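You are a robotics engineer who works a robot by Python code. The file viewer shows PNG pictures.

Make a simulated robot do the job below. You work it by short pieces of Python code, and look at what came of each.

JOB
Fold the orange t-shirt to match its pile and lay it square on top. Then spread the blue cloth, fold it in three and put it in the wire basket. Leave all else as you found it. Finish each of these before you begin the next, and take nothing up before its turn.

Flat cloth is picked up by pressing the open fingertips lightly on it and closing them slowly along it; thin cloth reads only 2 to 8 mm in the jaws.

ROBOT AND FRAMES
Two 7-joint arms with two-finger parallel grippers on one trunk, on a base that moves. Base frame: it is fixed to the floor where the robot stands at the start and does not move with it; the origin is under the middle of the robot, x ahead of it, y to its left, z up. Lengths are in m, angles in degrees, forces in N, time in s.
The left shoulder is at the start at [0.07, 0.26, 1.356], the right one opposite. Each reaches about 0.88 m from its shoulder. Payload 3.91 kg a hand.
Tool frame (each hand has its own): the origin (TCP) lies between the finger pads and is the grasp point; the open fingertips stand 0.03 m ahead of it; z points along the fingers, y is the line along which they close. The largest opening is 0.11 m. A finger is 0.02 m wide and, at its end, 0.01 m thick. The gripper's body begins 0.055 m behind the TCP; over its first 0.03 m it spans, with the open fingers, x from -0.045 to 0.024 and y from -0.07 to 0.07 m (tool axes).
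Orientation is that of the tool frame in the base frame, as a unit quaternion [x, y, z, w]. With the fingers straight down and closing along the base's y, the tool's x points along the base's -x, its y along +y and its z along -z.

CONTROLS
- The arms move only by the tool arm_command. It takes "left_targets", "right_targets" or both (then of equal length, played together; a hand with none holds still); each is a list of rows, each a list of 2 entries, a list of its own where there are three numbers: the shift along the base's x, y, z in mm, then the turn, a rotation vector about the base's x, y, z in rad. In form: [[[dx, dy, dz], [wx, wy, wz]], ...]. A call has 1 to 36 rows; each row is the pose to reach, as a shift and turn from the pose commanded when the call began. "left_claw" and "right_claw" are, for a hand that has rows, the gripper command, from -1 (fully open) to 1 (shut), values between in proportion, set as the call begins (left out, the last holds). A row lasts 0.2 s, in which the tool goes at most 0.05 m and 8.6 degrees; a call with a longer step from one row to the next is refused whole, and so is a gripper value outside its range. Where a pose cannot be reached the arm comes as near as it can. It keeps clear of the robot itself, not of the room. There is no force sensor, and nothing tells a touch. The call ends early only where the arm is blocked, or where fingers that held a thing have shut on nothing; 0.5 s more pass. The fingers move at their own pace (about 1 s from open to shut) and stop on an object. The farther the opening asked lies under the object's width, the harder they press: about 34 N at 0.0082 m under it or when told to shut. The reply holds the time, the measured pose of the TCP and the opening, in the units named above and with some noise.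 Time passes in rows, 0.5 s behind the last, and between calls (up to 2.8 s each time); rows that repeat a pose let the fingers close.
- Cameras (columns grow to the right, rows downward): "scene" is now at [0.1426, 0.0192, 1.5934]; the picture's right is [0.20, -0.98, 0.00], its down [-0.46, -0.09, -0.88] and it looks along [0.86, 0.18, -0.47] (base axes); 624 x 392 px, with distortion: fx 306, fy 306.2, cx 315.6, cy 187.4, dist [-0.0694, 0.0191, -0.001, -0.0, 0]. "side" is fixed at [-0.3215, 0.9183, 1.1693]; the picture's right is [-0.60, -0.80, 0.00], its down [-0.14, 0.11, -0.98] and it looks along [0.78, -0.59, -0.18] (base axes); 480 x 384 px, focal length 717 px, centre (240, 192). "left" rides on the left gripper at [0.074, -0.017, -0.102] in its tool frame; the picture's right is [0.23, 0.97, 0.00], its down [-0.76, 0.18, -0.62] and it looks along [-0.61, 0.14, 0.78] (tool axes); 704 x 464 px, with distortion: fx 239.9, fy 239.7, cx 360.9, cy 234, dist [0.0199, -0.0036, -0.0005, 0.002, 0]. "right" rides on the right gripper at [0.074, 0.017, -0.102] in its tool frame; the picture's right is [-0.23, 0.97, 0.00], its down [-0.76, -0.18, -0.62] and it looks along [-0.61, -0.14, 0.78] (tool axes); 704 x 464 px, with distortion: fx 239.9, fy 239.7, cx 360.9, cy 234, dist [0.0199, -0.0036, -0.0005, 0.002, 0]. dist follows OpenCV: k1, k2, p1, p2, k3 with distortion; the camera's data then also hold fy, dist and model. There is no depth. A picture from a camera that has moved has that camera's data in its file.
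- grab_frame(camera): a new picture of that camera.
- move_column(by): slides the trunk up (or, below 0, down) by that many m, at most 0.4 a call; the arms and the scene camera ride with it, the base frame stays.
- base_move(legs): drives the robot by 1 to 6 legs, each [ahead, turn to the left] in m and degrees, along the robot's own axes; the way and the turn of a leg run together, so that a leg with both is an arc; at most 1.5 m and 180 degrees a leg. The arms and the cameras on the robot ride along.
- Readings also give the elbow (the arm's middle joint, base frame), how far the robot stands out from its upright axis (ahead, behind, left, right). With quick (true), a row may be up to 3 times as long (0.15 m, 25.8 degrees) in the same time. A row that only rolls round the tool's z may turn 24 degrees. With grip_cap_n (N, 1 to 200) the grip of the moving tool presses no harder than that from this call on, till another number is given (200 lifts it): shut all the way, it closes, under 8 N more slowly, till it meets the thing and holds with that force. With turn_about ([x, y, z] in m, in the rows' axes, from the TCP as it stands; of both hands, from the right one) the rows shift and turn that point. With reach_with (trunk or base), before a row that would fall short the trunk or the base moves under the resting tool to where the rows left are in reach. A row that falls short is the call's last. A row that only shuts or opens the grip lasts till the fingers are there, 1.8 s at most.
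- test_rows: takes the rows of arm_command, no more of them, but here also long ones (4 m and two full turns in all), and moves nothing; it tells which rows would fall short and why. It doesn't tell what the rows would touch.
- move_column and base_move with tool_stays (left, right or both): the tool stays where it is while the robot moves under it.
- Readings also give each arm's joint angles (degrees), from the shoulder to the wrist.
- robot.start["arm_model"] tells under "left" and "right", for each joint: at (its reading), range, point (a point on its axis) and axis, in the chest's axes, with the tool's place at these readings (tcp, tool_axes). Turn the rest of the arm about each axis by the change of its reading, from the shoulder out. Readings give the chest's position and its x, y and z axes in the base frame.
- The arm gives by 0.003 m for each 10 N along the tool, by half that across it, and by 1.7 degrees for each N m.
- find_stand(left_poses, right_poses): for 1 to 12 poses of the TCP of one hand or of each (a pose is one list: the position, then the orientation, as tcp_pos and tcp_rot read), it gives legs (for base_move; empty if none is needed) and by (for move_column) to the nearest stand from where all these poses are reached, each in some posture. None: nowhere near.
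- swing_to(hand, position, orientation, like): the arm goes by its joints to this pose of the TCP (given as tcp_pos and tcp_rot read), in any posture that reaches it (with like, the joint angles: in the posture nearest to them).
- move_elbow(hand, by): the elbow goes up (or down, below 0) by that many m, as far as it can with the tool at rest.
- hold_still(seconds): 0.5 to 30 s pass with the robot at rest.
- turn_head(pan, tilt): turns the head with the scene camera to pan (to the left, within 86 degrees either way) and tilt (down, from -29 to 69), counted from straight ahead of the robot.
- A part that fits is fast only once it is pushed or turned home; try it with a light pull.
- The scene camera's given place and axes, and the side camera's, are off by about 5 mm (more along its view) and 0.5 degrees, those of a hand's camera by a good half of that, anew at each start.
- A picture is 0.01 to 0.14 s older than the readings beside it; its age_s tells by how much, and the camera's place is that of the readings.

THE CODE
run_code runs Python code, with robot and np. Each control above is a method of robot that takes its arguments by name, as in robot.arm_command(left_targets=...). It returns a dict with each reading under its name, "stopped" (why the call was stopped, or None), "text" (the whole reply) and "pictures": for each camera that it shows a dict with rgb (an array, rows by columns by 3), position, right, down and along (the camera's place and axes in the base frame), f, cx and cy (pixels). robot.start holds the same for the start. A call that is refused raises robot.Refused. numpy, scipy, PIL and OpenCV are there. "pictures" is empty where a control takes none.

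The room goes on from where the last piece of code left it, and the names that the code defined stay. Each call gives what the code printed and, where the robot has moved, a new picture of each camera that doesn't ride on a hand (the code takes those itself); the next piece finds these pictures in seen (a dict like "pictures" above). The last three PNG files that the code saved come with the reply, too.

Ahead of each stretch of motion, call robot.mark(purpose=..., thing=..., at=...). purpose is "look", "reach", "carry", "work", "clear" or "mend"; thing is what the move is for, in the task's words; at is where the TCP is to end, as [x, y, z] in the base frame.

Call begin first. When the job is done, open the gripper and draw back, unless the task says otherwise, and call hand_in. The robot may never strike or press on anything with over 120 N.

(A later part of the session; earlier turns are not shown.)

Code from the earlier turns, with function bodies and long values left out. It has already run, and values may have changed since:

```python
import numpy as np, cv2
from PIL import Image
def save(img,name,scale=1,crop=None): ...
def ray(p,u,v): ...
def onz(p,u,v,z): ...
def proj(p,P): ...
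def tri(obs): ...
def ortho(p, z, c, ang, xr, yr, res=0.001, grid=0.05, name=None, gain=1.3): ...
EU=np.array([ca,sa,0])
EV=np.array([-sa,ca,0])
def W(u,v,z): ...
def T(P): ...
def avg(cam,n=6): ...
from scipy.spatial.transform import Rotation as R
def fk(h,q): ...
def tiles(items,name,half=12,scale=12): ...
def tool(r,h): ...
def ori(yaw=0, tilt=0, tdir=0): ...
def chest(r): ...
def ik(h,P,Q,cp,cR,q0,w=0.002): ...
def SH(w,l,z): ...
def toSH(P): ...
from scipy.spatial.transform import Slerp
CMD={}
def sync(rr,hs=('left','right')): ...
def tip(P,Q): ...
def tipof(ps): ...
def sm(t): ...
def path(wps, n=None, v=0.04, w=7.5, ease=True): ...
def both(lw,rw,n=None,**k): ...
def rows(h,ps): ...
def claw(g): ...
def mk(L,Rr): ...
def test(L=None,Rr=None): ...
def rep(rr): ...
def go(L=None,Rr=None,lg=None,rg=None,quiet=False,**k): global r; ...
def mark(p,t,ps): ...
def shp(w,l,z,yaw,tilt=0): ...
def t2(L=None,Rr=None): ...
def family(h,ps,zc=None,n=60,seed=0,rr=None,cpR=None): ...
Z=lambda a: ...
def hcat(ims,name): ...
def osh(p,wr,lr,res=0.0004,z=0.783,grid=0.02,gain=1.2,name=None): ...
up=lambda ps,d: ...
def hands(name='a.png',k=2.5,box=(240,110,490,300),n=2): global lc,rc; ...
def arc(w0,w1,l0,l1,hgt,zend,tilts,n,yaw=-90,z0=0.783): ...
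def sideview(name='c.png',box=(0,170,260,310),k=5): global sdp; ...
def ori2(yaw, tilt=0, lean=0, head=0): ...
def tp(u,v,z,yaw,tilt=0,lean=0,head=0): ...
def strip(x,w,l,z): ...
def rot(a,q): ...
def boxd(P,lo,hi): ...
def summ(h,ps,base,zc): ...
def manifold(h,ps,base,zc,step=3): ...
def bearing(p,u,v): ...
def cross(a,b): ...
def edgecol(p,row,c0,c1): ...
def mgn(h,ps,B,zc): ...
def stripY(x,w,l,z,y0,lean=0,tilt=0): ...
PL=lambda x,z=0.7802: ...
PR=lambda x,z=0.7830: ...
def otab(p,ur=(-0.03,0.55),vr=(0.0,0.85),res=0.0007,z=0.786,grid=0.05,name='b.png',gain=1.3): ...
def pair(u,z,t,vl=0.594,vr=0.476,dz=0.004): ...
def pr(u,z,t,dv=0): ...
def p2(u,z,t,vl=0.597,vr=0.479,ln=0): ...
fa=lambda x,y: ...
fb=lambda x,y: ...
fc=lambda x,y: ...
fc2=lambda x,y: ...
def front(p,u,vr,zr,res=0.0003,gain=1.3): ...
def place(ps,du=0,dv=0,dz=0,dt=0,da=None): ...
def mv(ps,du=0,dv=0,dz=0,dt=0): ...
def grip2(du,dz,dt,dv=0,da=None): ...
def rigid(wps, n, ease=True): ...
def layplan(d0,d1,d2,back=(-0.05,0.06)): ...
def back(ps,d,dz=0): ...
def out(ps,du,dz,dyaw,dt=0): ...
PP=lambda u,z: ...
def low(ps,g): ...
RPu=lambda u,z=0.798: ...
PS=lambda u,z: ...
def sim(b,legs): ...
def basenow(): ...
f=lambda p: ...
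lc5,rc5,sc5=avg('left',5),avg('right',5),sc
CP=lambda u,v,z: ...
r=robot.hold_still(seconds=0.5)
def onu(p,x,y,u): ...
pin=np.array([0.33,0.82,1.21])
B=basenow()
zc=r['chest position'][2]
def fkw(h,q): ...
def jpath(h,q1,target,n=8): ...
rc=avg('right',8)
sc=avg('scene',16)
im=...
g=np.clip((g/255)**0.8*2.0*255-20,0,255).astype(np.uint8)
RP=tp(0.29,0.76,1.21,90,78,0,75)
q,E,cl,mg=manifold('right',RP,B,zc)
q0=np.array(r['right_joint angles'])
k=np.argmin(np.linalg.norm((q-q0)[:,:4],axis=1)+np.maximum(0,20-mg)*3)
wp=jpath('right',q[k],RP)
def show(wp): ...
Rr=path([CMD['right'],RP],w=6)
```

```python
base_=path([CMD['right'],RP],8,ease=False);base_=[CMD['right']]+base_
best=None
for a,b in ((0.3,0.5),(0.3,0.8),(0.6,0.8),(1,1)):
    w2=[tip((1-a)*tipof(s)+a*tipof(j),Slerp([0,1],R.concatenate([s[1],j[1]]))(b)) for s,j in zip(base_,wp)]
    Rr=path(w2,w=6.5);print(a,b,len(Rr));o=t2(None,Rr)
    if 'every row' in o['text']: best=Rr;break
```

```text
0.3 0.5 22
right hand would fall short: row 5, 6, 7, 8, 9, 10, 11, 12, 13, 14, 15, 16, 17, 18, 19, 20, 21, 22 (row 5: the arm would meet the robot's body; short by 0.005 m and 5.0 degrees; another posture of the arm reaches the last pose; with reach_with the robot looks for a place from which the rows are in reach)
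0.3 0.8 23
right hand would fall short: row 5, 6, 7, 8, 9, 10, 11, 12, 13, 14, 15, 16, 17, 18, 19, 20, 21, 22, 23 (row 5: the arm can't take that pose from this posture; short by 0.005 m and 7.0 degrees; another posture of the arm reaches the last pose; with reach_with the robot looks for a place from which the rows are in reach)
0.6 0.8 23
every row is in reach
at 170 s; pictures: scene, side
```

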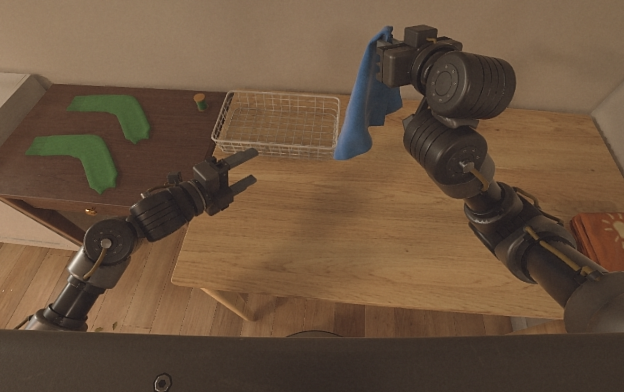

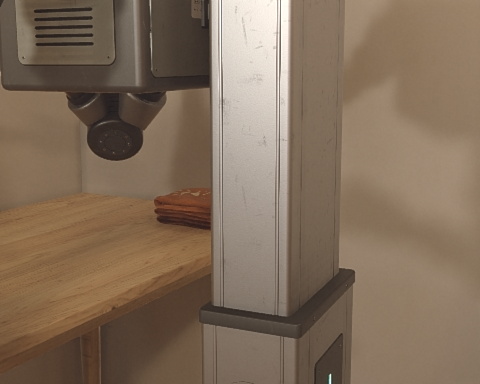

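```python
mark('work','blue cloth: turn its free corners to the left hand',RP);go(None,best)
robot.hold_still(seconds=0.8)
lc=avg('left',4);sc=avg('scene',6);rc=avg('right',3)
Image.fromarray(np.clip(lc['rgb']*1.15,0,255).astype(np.uint8)).crop((280,110,580,310)).resize((300*4,200*4),Image.LANCZOS).rotate(90,expand=True).save('a.png')
save(np.clip(sc['rgb']*1.6,0,255).astype(np.uint8),'s.png',5,(300,15,500,205))
save(np.clip(rc['rgb']*1.3,0,255).astype(np.uint8),'b.png',1.5)
```

```text
left tipT [0.2197 1.0603 0.9799] err mm [-0.3  0.2  0. ] deg 0.3 grip 0.0699 q [1.9, 30.1, -17.6, 118.9, -30.2, -20.6, -53.1] elbT [-0.21  1.33  0.99]
right tipT [0.2893 0.7596 1.2101] err mm [-0.9 -0.3  0.2] deg 0.4 grip 0.0049 q [45.0, 50.0, -25.3, 111.8, -51.9, 14.2, -20.1] elbT [0.04 0.37 1.16]
t 175.4 chest z 1.3192 stopped None
at 182 s; pictures: scene, side, a.png, s.png, b.png
```

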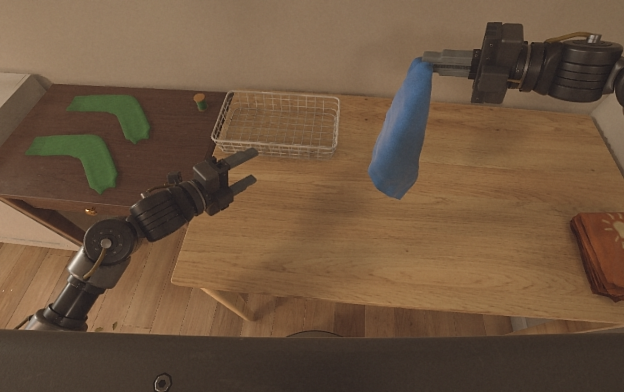

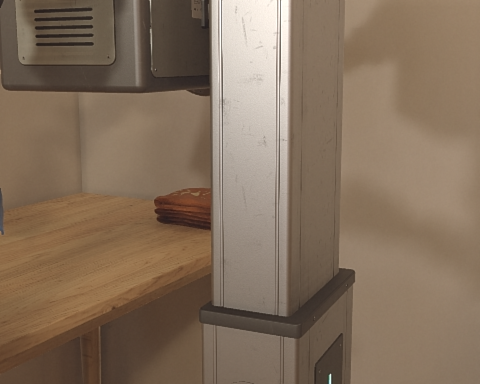

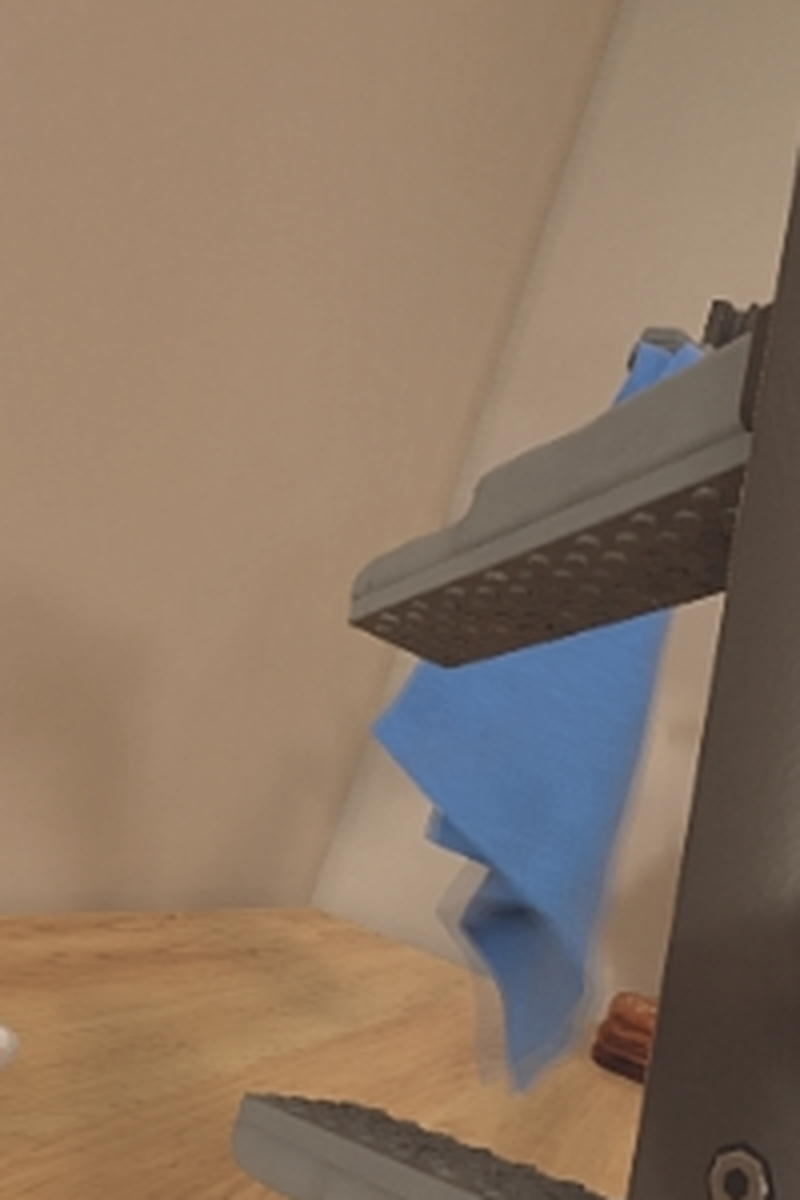

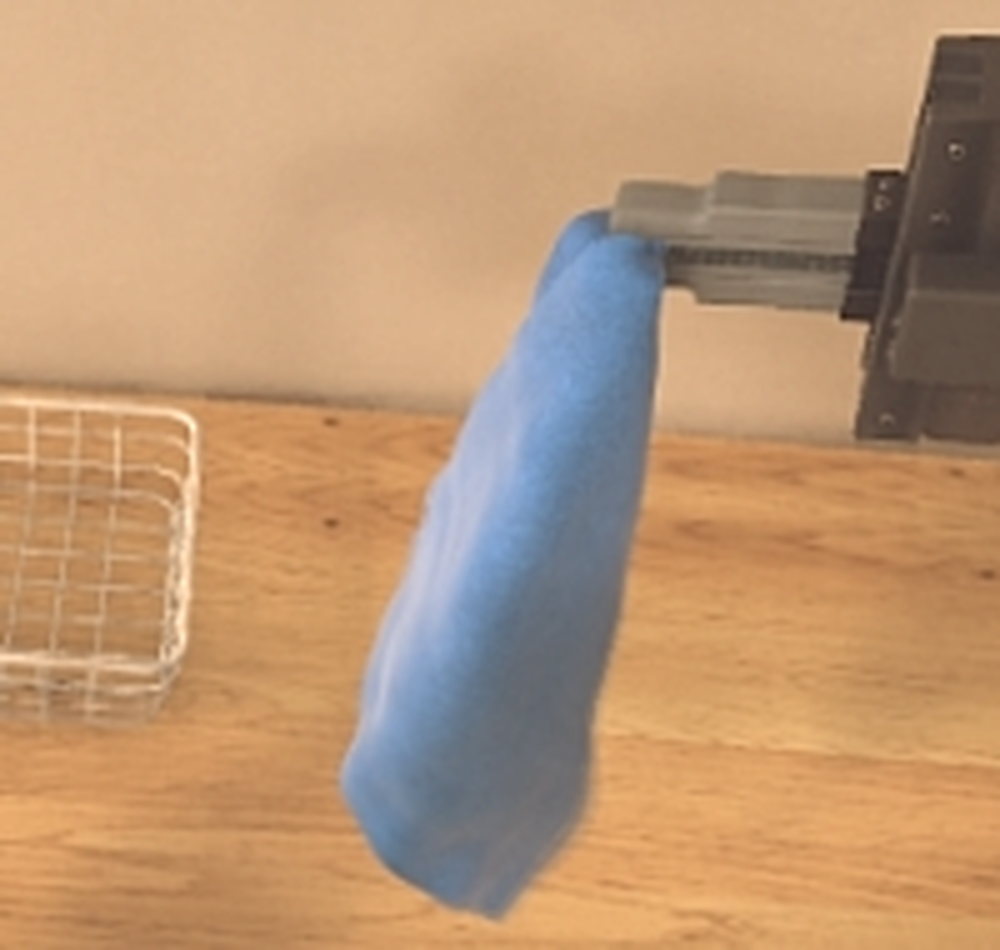

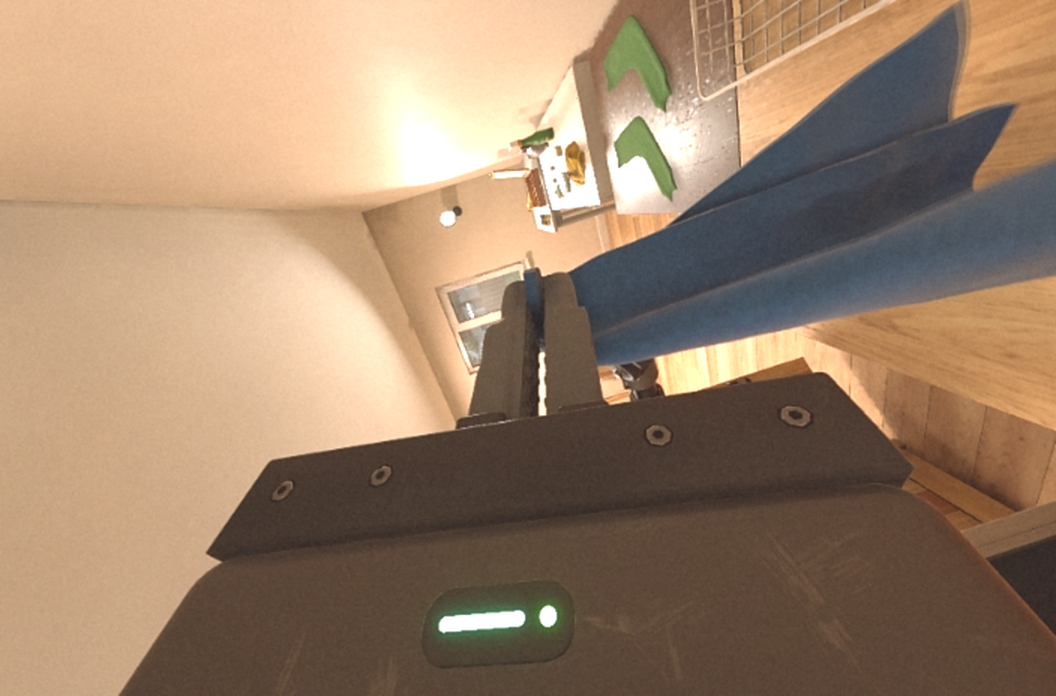

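```python
rc=avg('right',1);lc=avg('left',1)
save(np.clip(rc['rgb']*1.5,0,255).astype(np.uint8),'b.png',3.5,(310,0,704,270))
save(np.clip(lc['rgb']*1.15,0,255).astype(np.uint8),'a.png',5,(290,170,530,290))
pin=np.array([0.29,0.76,1.21])
for nm,a,b in (('c2',(397,203.5),(641,3)),('c1',(371.3,217.5),(677,70))):
    X,e=tri([(lc,*a),(rc,*b)]);print(nm,T(X).round(3),e,np.linalg.norm(T(X)-pin),proj(sc,X).round(1))
X,e=tri([(lc,307,240),(sc,400,198.5)]);print(T(X).round(3),e,np.linalg.norm(T(X)-pin))
```

```text
c2 [0.348 0.779 1.012] [array([-0.4,  0.4]), array([-1.1, -1.1])] 0.2072057201520816 [[385.6 118.2]]
c1 [0.304 0.78  0.976] [array([-0.4,  0.7]), array([-0.7, -1.9])] 0.23508413285178642 [[382.8 143.4]]
[0.233 0.718 0.864] [array([-1.1,  0.8]), array([ 0.1, -1.1])] 0.35336095682592317
at 182 s; pictures: b.png, a.png
```

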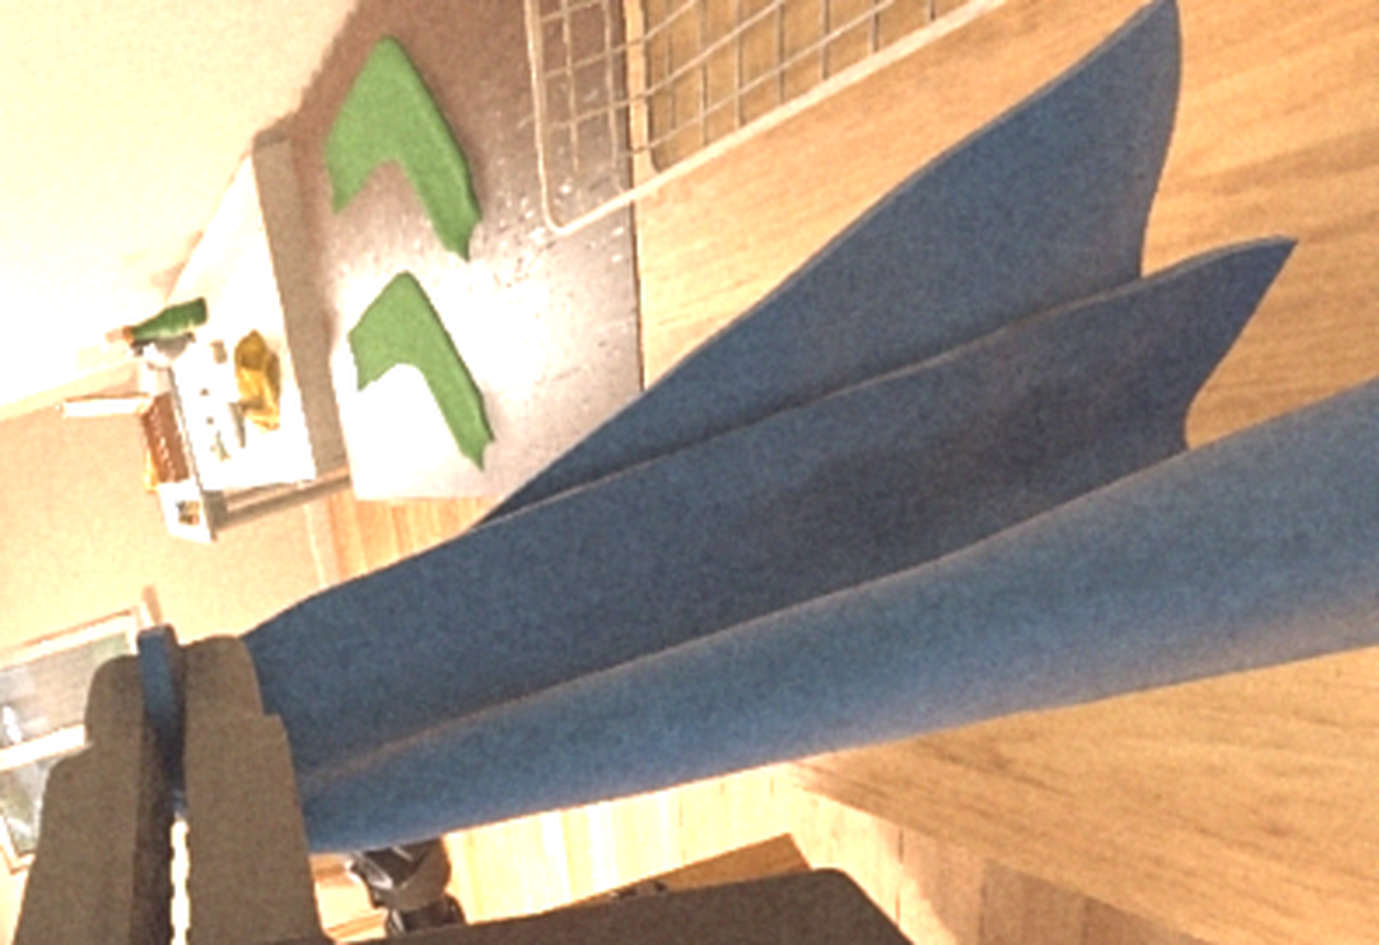

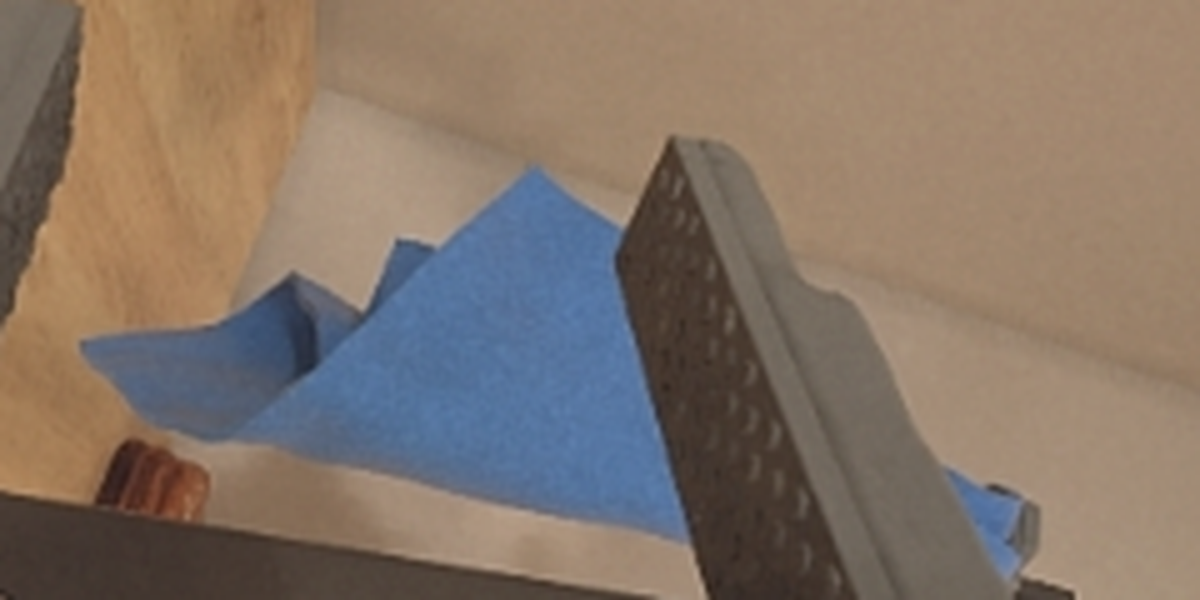

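```python
res=[]
for pu,pv,pz in [(u,v,z) for u in (0.10,0.16,0.22) for v in (0.80,0.88) for z in (1.22,1.30)]:
    rr=[(hr,mgn('right',tp(pu,pv,pz,90,78,0,hr),B,zc)[:2]) for hr in (100,115,125,135)]
    d=Z(110-75).apply([0.058,0.019,-0.198]);c=np.array([pu,pv,pz])+d
    ll=[(hl,tl,mgn('left',tp(*c,0,tl,0,hl),B,zc)[:2]) for hl in (-105,-120,-130) for tl in (70,100)]
    print((pu,pv,pz),rr,'\n     ',ll)
```

```text
(0.1, 0.8, 1.22) [(100, (-1, -1)), (115, (20, 19)), (125, (27, 26)), (135, (33, 33))] 
      [(-105, 70, (44, 44)), (-105, 100, (46, 47)), (-120, 70, (34, 41)), (-120, 100, (37, 39)), (-130, 70, (17, 34)), (-130, 100, (-1, 31))]
(0.1, 0.8, 1.3) [(100, (-1, -1)), (115, (19, 19)), (125, (27, 25)), (135, (32, 31))] 
      [(-105, 70, (37, 36)), (-105, 100, (48, 47)), (-120, 70, (38, 44)), (-120, 100, (42, 43)), (-130, 70, (24, 38)), (-130, 100, (35, 37))]
(0.1, 0.88, 1.22) [(100, (-1, -1)), (115, (20, 20)), (125, (29, 27)), (135, (36, 34))] 
      [(-105, 70, (42, 42)), (-105, 100, (55, 56)), (-120, 70, (30, 47)), (-120, 100, (33, 39)), (-130, 70, (7, 41)), (-130, 100, (-1, 27))]
(0.1, 0.88, 1.3) [(100, (-1, 8)), (115, (20, 19)), (125, (28, 27)), (135, (35, 34))] 
      [(-105, 70, (35, 34)), (-105, 100, (46, 45)), (-120, 70, (35, 46)), (-120, 100, (46, 46)), (-130, 70, (19, 41)), (-130, 100, (18, 33))]
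(0.16, 0.8, 1.22) [(100, (21, 21)), (115, (33, 32)), (125, (40, 40)), (135, (24, 42))] 
      [(-105, 70, (44, 44)), (-105, 100, (41, 41)), (-120, 70, (24, 35)), (-120, 100, (-1, 31)), (-130, 70, (-1, 27)), (-130, 100, (-1, 15))]
(0.16, 0.8, 1.3) [(100, (21, 20)), (115, (33, 31)), (125, (40, 38)), (135, (39, 38))] 
      [(-105, 70, (40, 47)), (-105, 100, (45, 45)), (-120, 70, (31, 38)), (-120, 100, (36, 37)), (-130, 70, (-1, 31)), (-130, 100, (-1, 26))]
(0.16, 0.88, 1.22) [(100, (22, 12)), (115, (33, 32)), (125, (42, 40)), (135, (42, 48))] 
      [(-105, 70, (38, 50)), (-105, 100, (48, 48)), (-120, 70, (15, 43)), (-120, 100, (-1, 28)), (-130, 70, (-1, 34)), (-130, 100, (-1, 13))]
(0.16, 0.88, 1.3) [(100, (21, 20)), (115, (33, 32)), (125, (41, 40)), (135, (46, 45))] 
      [(-105, 70, (46, 48)), (-105, 100, (54, 54)), (-120, 70, (26, 45)), (-120, 100, (35, 35)), (-130, 70, (-1, 39)), (-130, 100, (-1, 22))]
(0.22, 0.8, 1.22) [(100, (35, 34)), (115, (44, 46)), (125, (32, 43)), (135, (-1, 30))] 
      [(-105, 70, (37, 38)), (-105, 100, (31, 33)), (-120, 70, (-1, 27)), (-120, 100, (-1, -1)), (-130, 70, (1, 18)), (-130, 100, (-1, -1))]
(0.22, 0.8, 1.3) [(100, (34, 33)), (115, (46, 45)), (125, (41, 41)), (135, (-1, 28))] 
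      [(-105, 70, (40, 41)), (-105, 100, (39, 39)), (-120, 70, (-1, 31)), (-120, 100, (2, 27)), (-130, 70, (-1, 23)), (-130, 100, (-1, -1))]
(0.22, 0.88, 1.22) [(100, (35, 33)), (115, (47, 47)), (125, (41, 50)), (135, (7, 37))] 
      [(-105, 70, (35, 46)), (-105, 100, (36, 37)), (-120, 70, (-1, 33)), (-120, 100, (-1, 7)), (-130, 70, (-1, 22)), (-130, 100, (-1, -1))]
(0.22, 0.88, 1.3) [(100, (34, 33)), (115, (47, 46)), (125, (49, 48)), (135, (21, 35))] 
      [(-105, 70, (35, 50)), (-105, 100, (46, 46)), (-120, 70, (-1, 38)), (-120, 100, (6, 22)), (-130, 70, (-1, 27)), (-130, 100, (-1, 3))]
at 182 s; pictures: none, as the robot has not moved
```

```python
RP2=tp(0.16,0.87,1.26,90,78,0,135)
c2=np.array([0.16,0.87,1.26])+Z(60).apply([0.058,0.019,-0.198]);print(c2)
hl=-112;dl=np.array([np.cos(np.radians(hl)),np.sin(np.radians(hl)),0])
LP2=tp(*(c2-0.085*dl),0,88,0,hl);print(summ('left',LP2,B,zc));print(summ('left',tp(*(c2+0.025*dl),0,88,0,hl),B,zc))
L,Rr=both([CMD['left'],LP2],[CMD['right'],tp(0.245,0.80,1.24,90,78,0,102),RP2]);print(len(L));o=t2(L,Rr)
```

```text
[0.17254552 0.92972947 1.062     ]
 dn m31 c96 [68, 31, -84, 69, -53, 71, 24] vmin1.31; out m43 c92 [69, 33, -89, 72, -40, 72, 33] vmin1.30;
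 dn m48 c96 [62, 28, -81, 85, -35, 54, 42] vmin1.26; out m52 c92 [67, 29, -93, 87, -19, 56, 51] vmin1.28;
16
every row is in reach
at 182 s; pictures: scene, side
```

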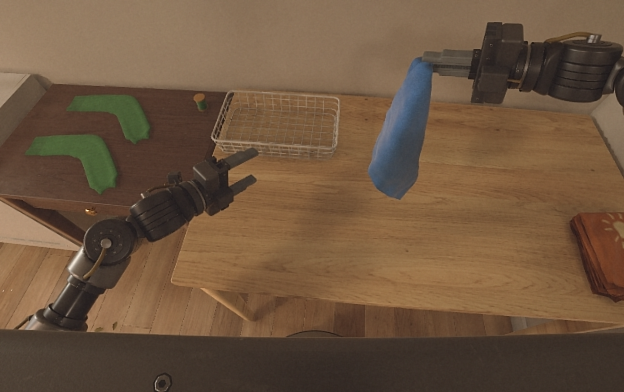

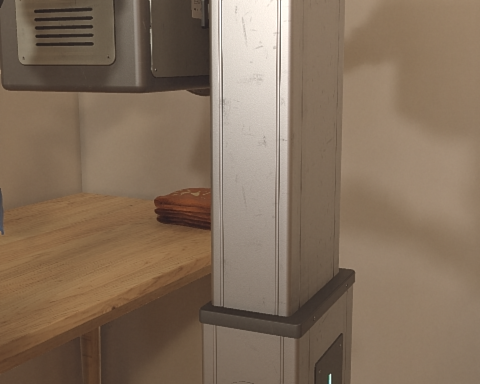

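```python
L,Rr=both([CMD['left'],LP2],[CMD['right'],tp(0.245,0.80,1.24,90,78,0,102),RP2],21)
mark('reach','second corner of the blue cloth',LP2);go(L,Rr,lg=0.06)
sc=avg('scene',2);rc=avg('right',1);lc=avg('left',1)
hcat([Image.fromarray(np.clip(lc['rgb']*1.3,0,255).astype(np.uint8)),Image.fromarray(np.clip(rc['rgb']*1.4,0,255).astype(np.uint8))],'a.png')
save(np.clip(sc['rgb']*1.5,0,255).astype(np.uint8),'s.png',4,(200,30,480,260))
```

```text
left tipT [0.2044 1.0084 1.0617] err mm [ 0.  -0.1 -0.3] deg 0.1 grip 0.0597 q [66.1, 28.0, -77.0, 62.9, -70.4, 68.7, 10.2] elbT [0.07 1.32 1.18]
right tipT [0.1594 0.8694 1.26  ] err mm [-0.5 -0.5 -0. ] deg 0.2 grip 0.0049 q [80.6, 30.4, -62.8, 89.8, -68.6, 62.3, -45.6] elbT [0.16 0.49 1.28]
t 186.7 chest z 1.3194 stopped None
at 189 s; pictures: scene, side, a.png, s.png
```

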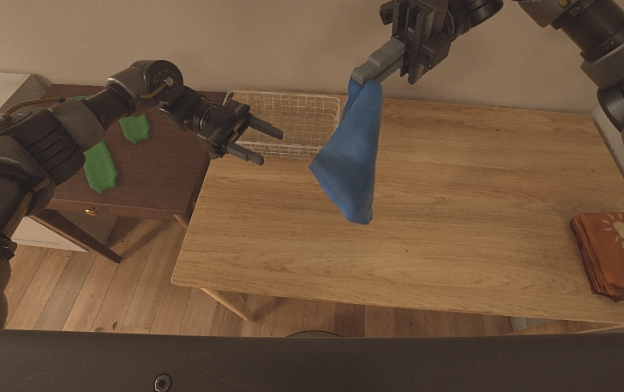

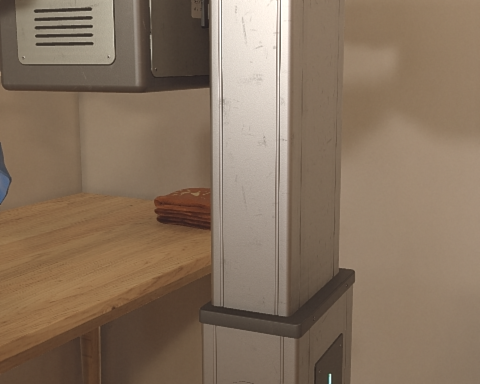

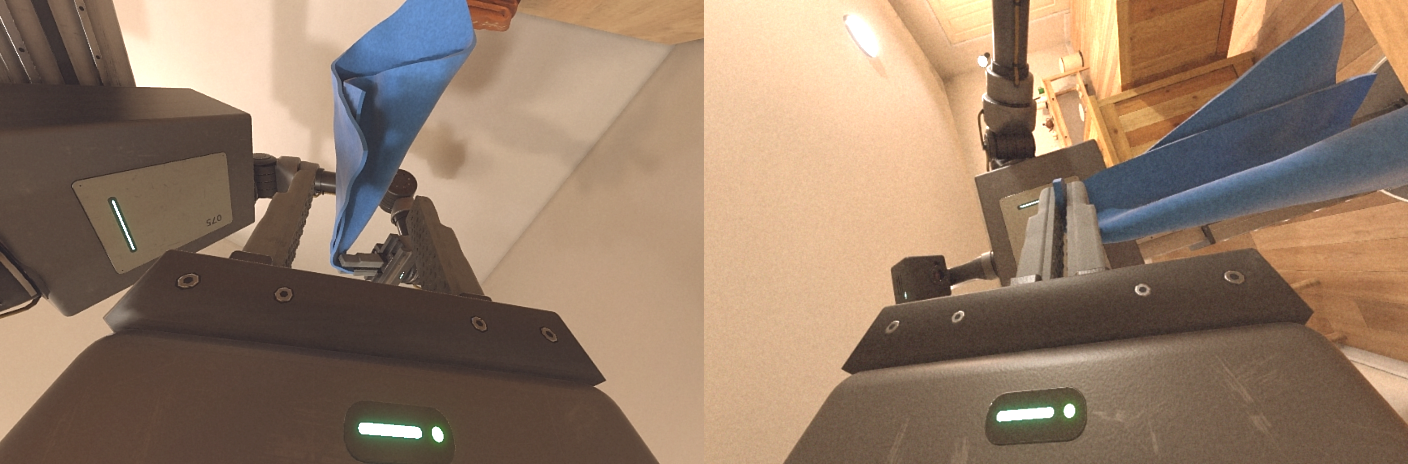

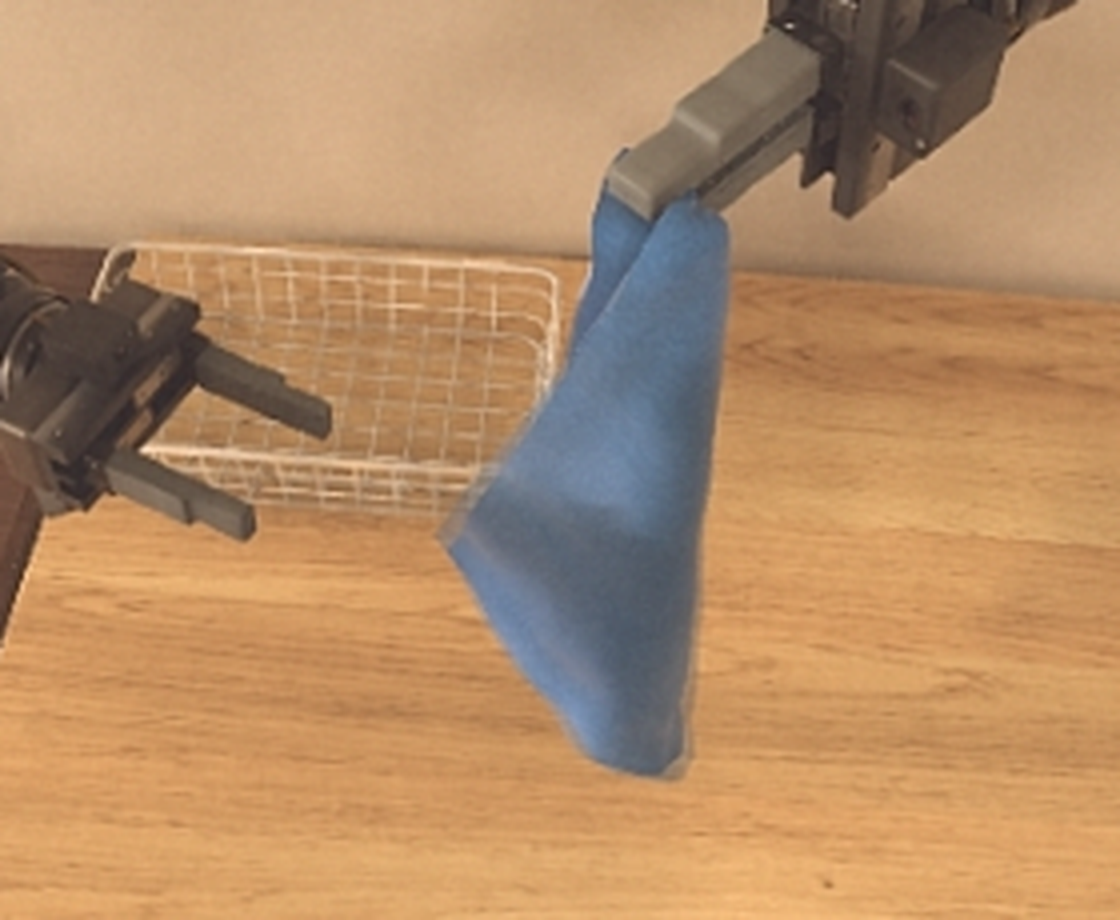

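```python
sc=avg('scene',3);rc=avg('right',2);lc=avg('left',2)
save(np.clip(lc['rgb']*1.4,0,255).astype(np.uint8),'a.png',5,(290,20,480,240))
a=Image.fromarray(np.clip(rc['rgb']*1.4,0,255).astype(np.uint8)).crop((600,0,700,100)).resize((700,700),Image.LANCZOS)
b=Image.fromarray(np.clip(sc['rgb']*1.4,0,255).astype(np.uint8)).crop((290,120,390,220)).resize((700,700),Image.LANCZOS)
hcat([a,b],'b.png')
print(proj(lc,W(*c2)),proj(rc,W(*c2)),proj(sc,W(*c2)))
```

```text
[[361.46263182 151.3720369 ]] [[641.13238269   1.09502867]] [[311.32506147 162.31049788]]
at 192 s; pictures: a.png, b.png
```

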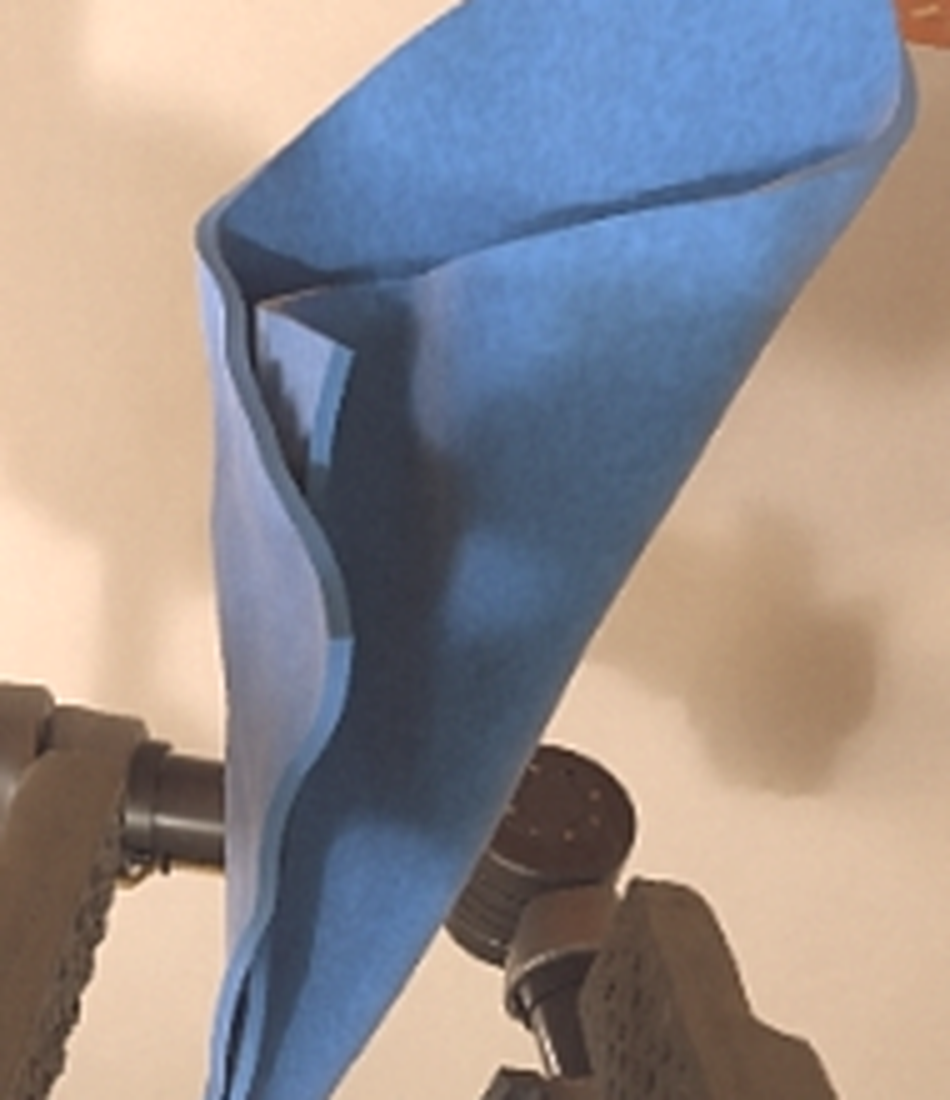

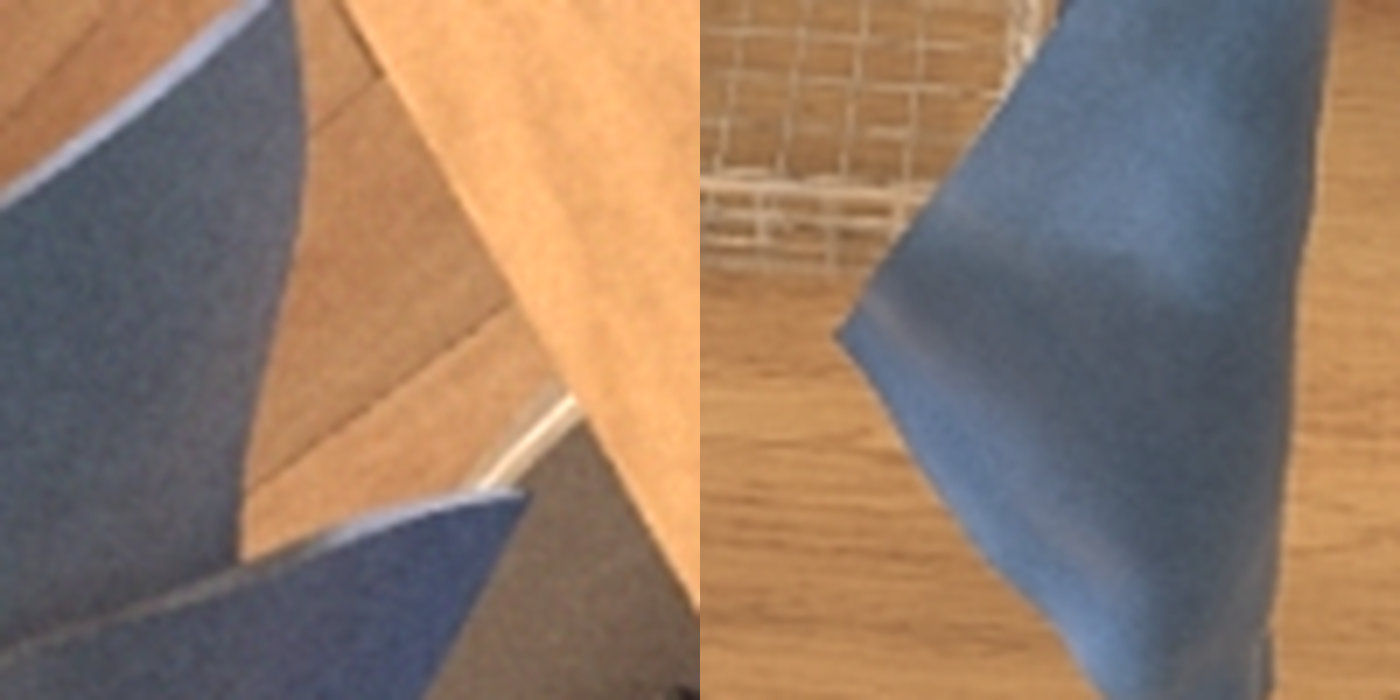

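```python
X2,e=tri([(lc,357.7,147.5),(rc,640,-1.5)]);print(T(X2).round(4),e,proj(sc,X2))
X1,e=tri([(lc,358.3,89.2),(rc,674.5,70)]);print(T(X1).round(4),e)
X2s,e=tri([(lc,357.7,147.5),(sc,309,167.5)]);print(T(X2s).round(4),e)
lt=tipof(CMD['left']);Q=CMD['left'][1]
print('in tool',Q.inv().apply(X2-lt).round(4),Q.inv().apply(X1-lt).round(4))
GLc=tip(X2+Q.apply([-0.004,-0.002,0.027]),Q);print(T(tipof(GLc)))
L=path([CMD['left'],GLc],5);o=t2(L)
```

```text
[0.1699 0.9336 1.0583] [array([ 0.4, -0.2]), array([-1. ,  0.4])] [[309.08938545 164.51428931]]
[0.1441 0.893  1.0204] [array([-0.2,  0.1]), array([ 0.5, -0.1])]
[0.1671 0.9331 1.0574] [array([-1.9, -2.5]), array([ 0.2, -1.4])]
in tool [ 0.0008 -0.0039  0.0825] [ 0.0371 -0.0126  0.1311]
[0.1578503  0.90923757 1.06140419]
every row is in reach
at 192 s; pictures: scene, side
```

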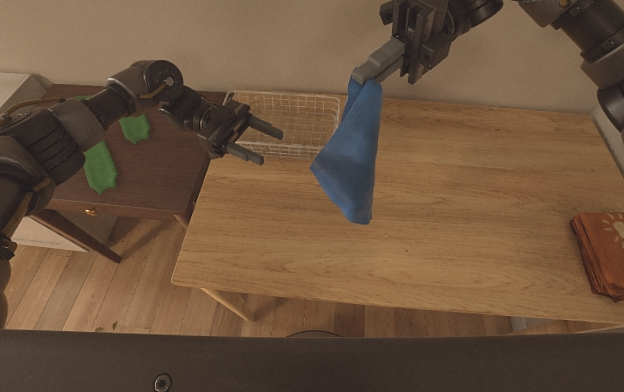

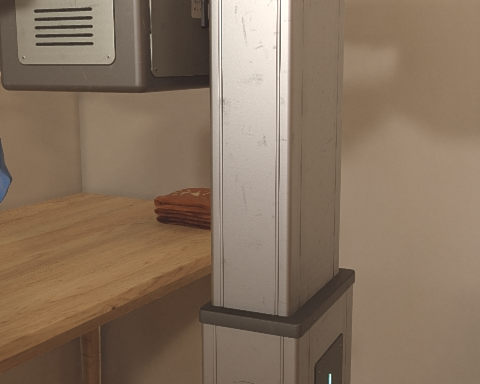

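```python
GLc=tip(X2+Q.apply([-0.004,-0.004,0.027]),Q)
mark('reach','second corner of the blue cloth',GLc)
go(path([CMD['left'],GLc],5),lg=0.048,quiet=True)
go([GLc],lg=0.0,grip_cap_n=20)
lc=avg('left',1);sc=avg('scene',2)
save(np.clip(lc['rgb']*1.4,0,255).astype(np.uint8),'a.png',4,(250,40,480,290))
save(np.clip(sc['rgb']*1.5,0,255).astype(np.uint8),'s.png',4,(200,30,480,260))
```

```text
left tipT [0.1554 0.9101 1.0614] err mm [-0.7  0.1 -0.1] deg 0.3 grip 0.0029 q [51.1, 24.0, -57.0, 81.9, -64.6, 45.8, 27.2] elbT [0.04 1.3  1.11]
right tipT [0.1596 0.8694 1.2601] err mm [-0.4 -0.6  0.1] deg 0.1 grip 0.0049 q [80.6, 30.5, -62.8, 89.8, -68.6, 62.3, -45.5] elbT [0.16 0.49 1.28]
t 194.9 chest z 1.3194 stopped None
at 195 s; pictures: scene, side, a.png, s.png
```

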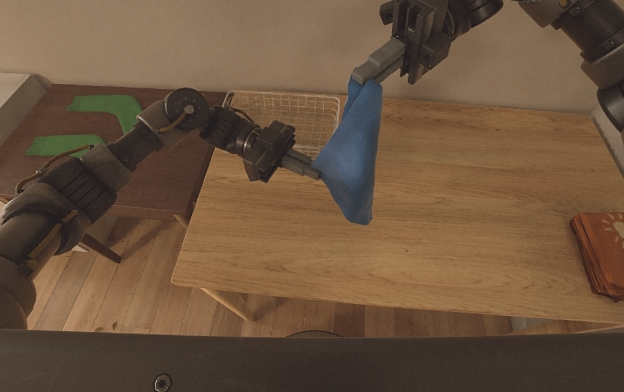

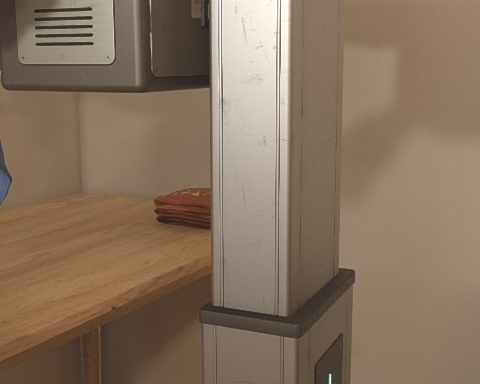

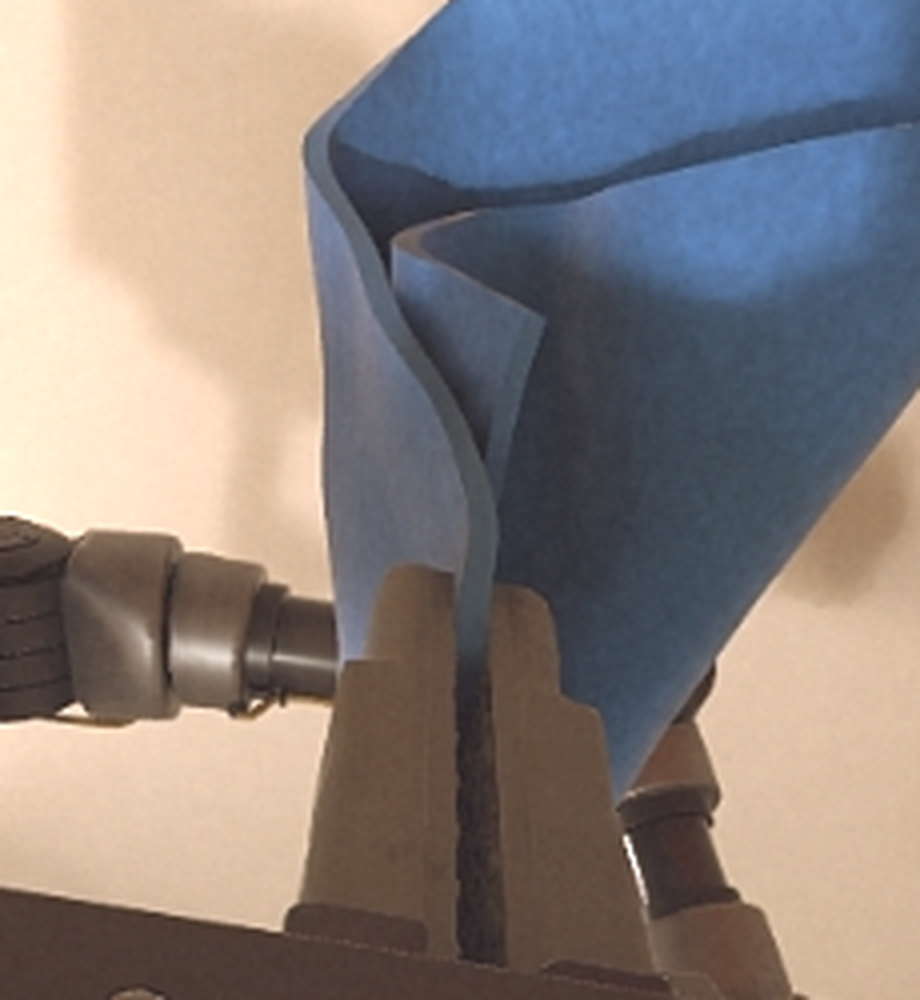

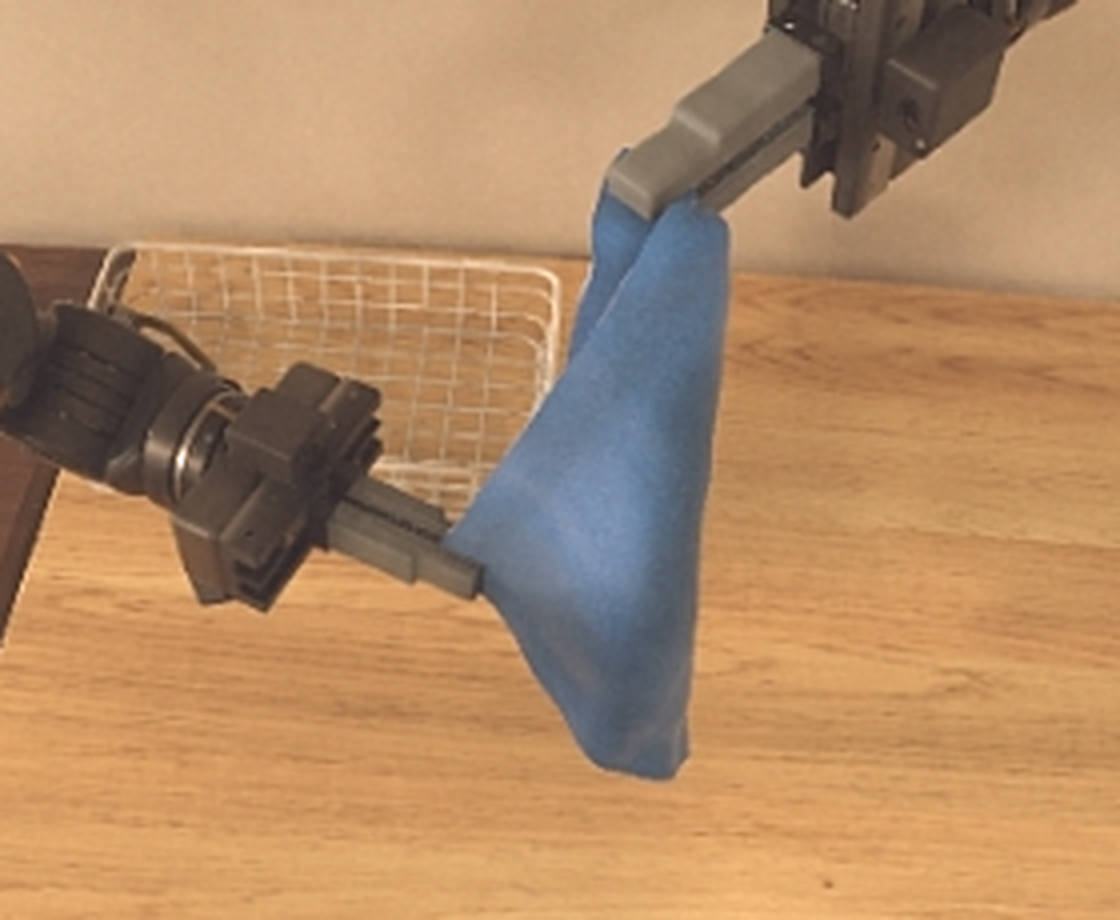

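```python
def cpair(u,z,tl,sep=0.215,vc=0.92,ll=16,lr=10,hd=0):
    d=Z(hd).apply([0,sep/2,0]);return tp(u+d[0],vc+d[1],z,-90,tl,ll,hd),tp(u-d[0],vc-d[1],z,90,tl,-lr,hd)
for a in ((0.27,1.15,70),(0.27,1.12,55),(0.31,1.04,45),(0.2,0.9,45),(0.05,0.795,45),(0.05,0.795,30)):
    l,rr=cpair(*a);print(a,'\n L',summ('left',l,B,zc),'\n R',summ('right',rr,B,zc))
SL_,SR_=cpair(0.27,1.13,65)
L,Rr=both([CMD['left'],SL_],[CMD['right'],SR_]);print(len(L),[round(float(np.linalg.norm(tipof(a)-tipof(b))),3) for a,b in zip(L,Rr)]);o=t2(L,Rr)
```

```text
(0.27, 1.15, 70) 
 L  dn m8 c42 [76, 38, -83, 135, -41, -72, 36] vmin1.10; out m9 c36 [95, 37, -115, 135, -4, -72, 24] vmin1.34; 
 R  out m2 c0 [108, 17, -145, 139, 40, -98, 15] vmin0.57;
(0.27, 1.12, 55) 
 L  dn m12 c49 [27, 3, -33, 132, 43, -99, -105] vmin1.17; out m10 c79 [119, 20, -137, 131, -25, -54, 75] vmin1.29; 
 R  out m7 c33 [124, -5, -139, 136, -67, -53, 142] vmin0.71;
(0.31, 1.04, 45) 
 L  dn m24 c72 [72, 32, -78, 114, -59, -47, 48] vmin1.07; out m29 c74 [79, 33, -88, 115, -53, -45, 51] vmin1.27; 
 R  dn m18 c19 [26, 10, -35, 122, 16, -96, -66] vmin0.54; out m20 c87 [101, 19, -117, 120, -64, -49, 99] vmin0.54;
(0.2, 0.9, 45) 
 L  dn m23 c41 [-2, 1, -8, 120, -42, -67, -48] vmin1.06; out m23 c41 [47, 39, -89, 121, -7, -61, 3] vmin1.32; 
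 R  dn m20 c37 [40, 29, -73, 123, -59, -85, 48] vmin0.48; out m20 c27 [47, 33, -88, 124, -31, -84, 33] vmin0.47;
(0.05, 0.795, 45) 
 L  dn m24 c68 [0, 36, -74, 119, 38, -45, -60] vmin1.05; out m25 c63 [17, 37, -99, 118, 54, -48, -54] vmin1.17; 
 R  dn m26 c67 [-21, 12, -55, 117, 56, -40, -95] vmin0.53; out m13 c45 [54, 12, -133, 118, -33, -102, 78] vmin0.55;
(0.05, 0.795, 30) 
 L  dn m21 c47 [-23, 1, -7, 122, -35, -65, -57] vmin1.05; out m21 c39 [49, 36, -123, 122, 18, -63, 3] vmin1.32; 
 R  dn m22 c36 [-22, -1, -40, 122, 57, -60, -114] vmin0.52; out m22 c49 [36, 26, -94, 122, -58, -86, 66] vmin0.51;
20 [0.197, 0.191, 0.185, 0.179, 0.174, 0.169, 0.165, 0.163, 0.161, 0.162, 0.163, 0.166, 0.171, 0.176, 0.182, 0.189, 0.196, 0.202, 0.209, 0.215]
every row is in reach
at 195 s; pictures: scene, side
```

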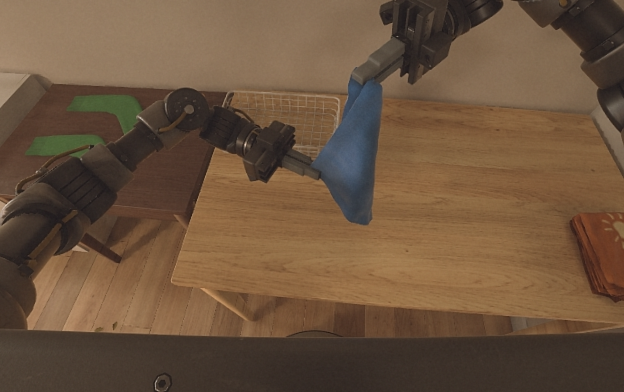

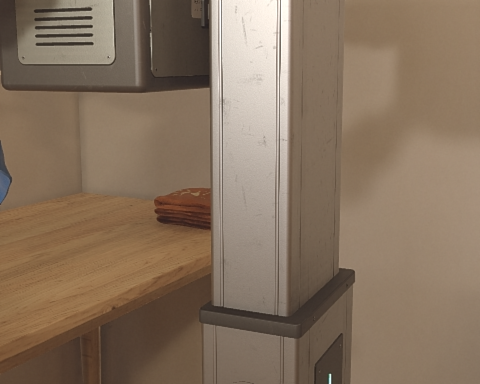

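```python
print(T(sc5['position']),T(lc5['position']),T(rc5['position']))
hcat([Image.fromarray(lc5['rgb']),Image.fromarray(rc5['rgb'])],'a.png')
save(np.clip(sc5['rgb']*1.4,0,255).astype(np.uint8),'s.png',2)
```

```text
[-0.16103793  0.89105726  1.5129    ] [0.11348433 1.25524394 1.0658    ] [0.04512932 0.85645021 0.961     ]
at 195 s; pictures: a.png, s.png
```

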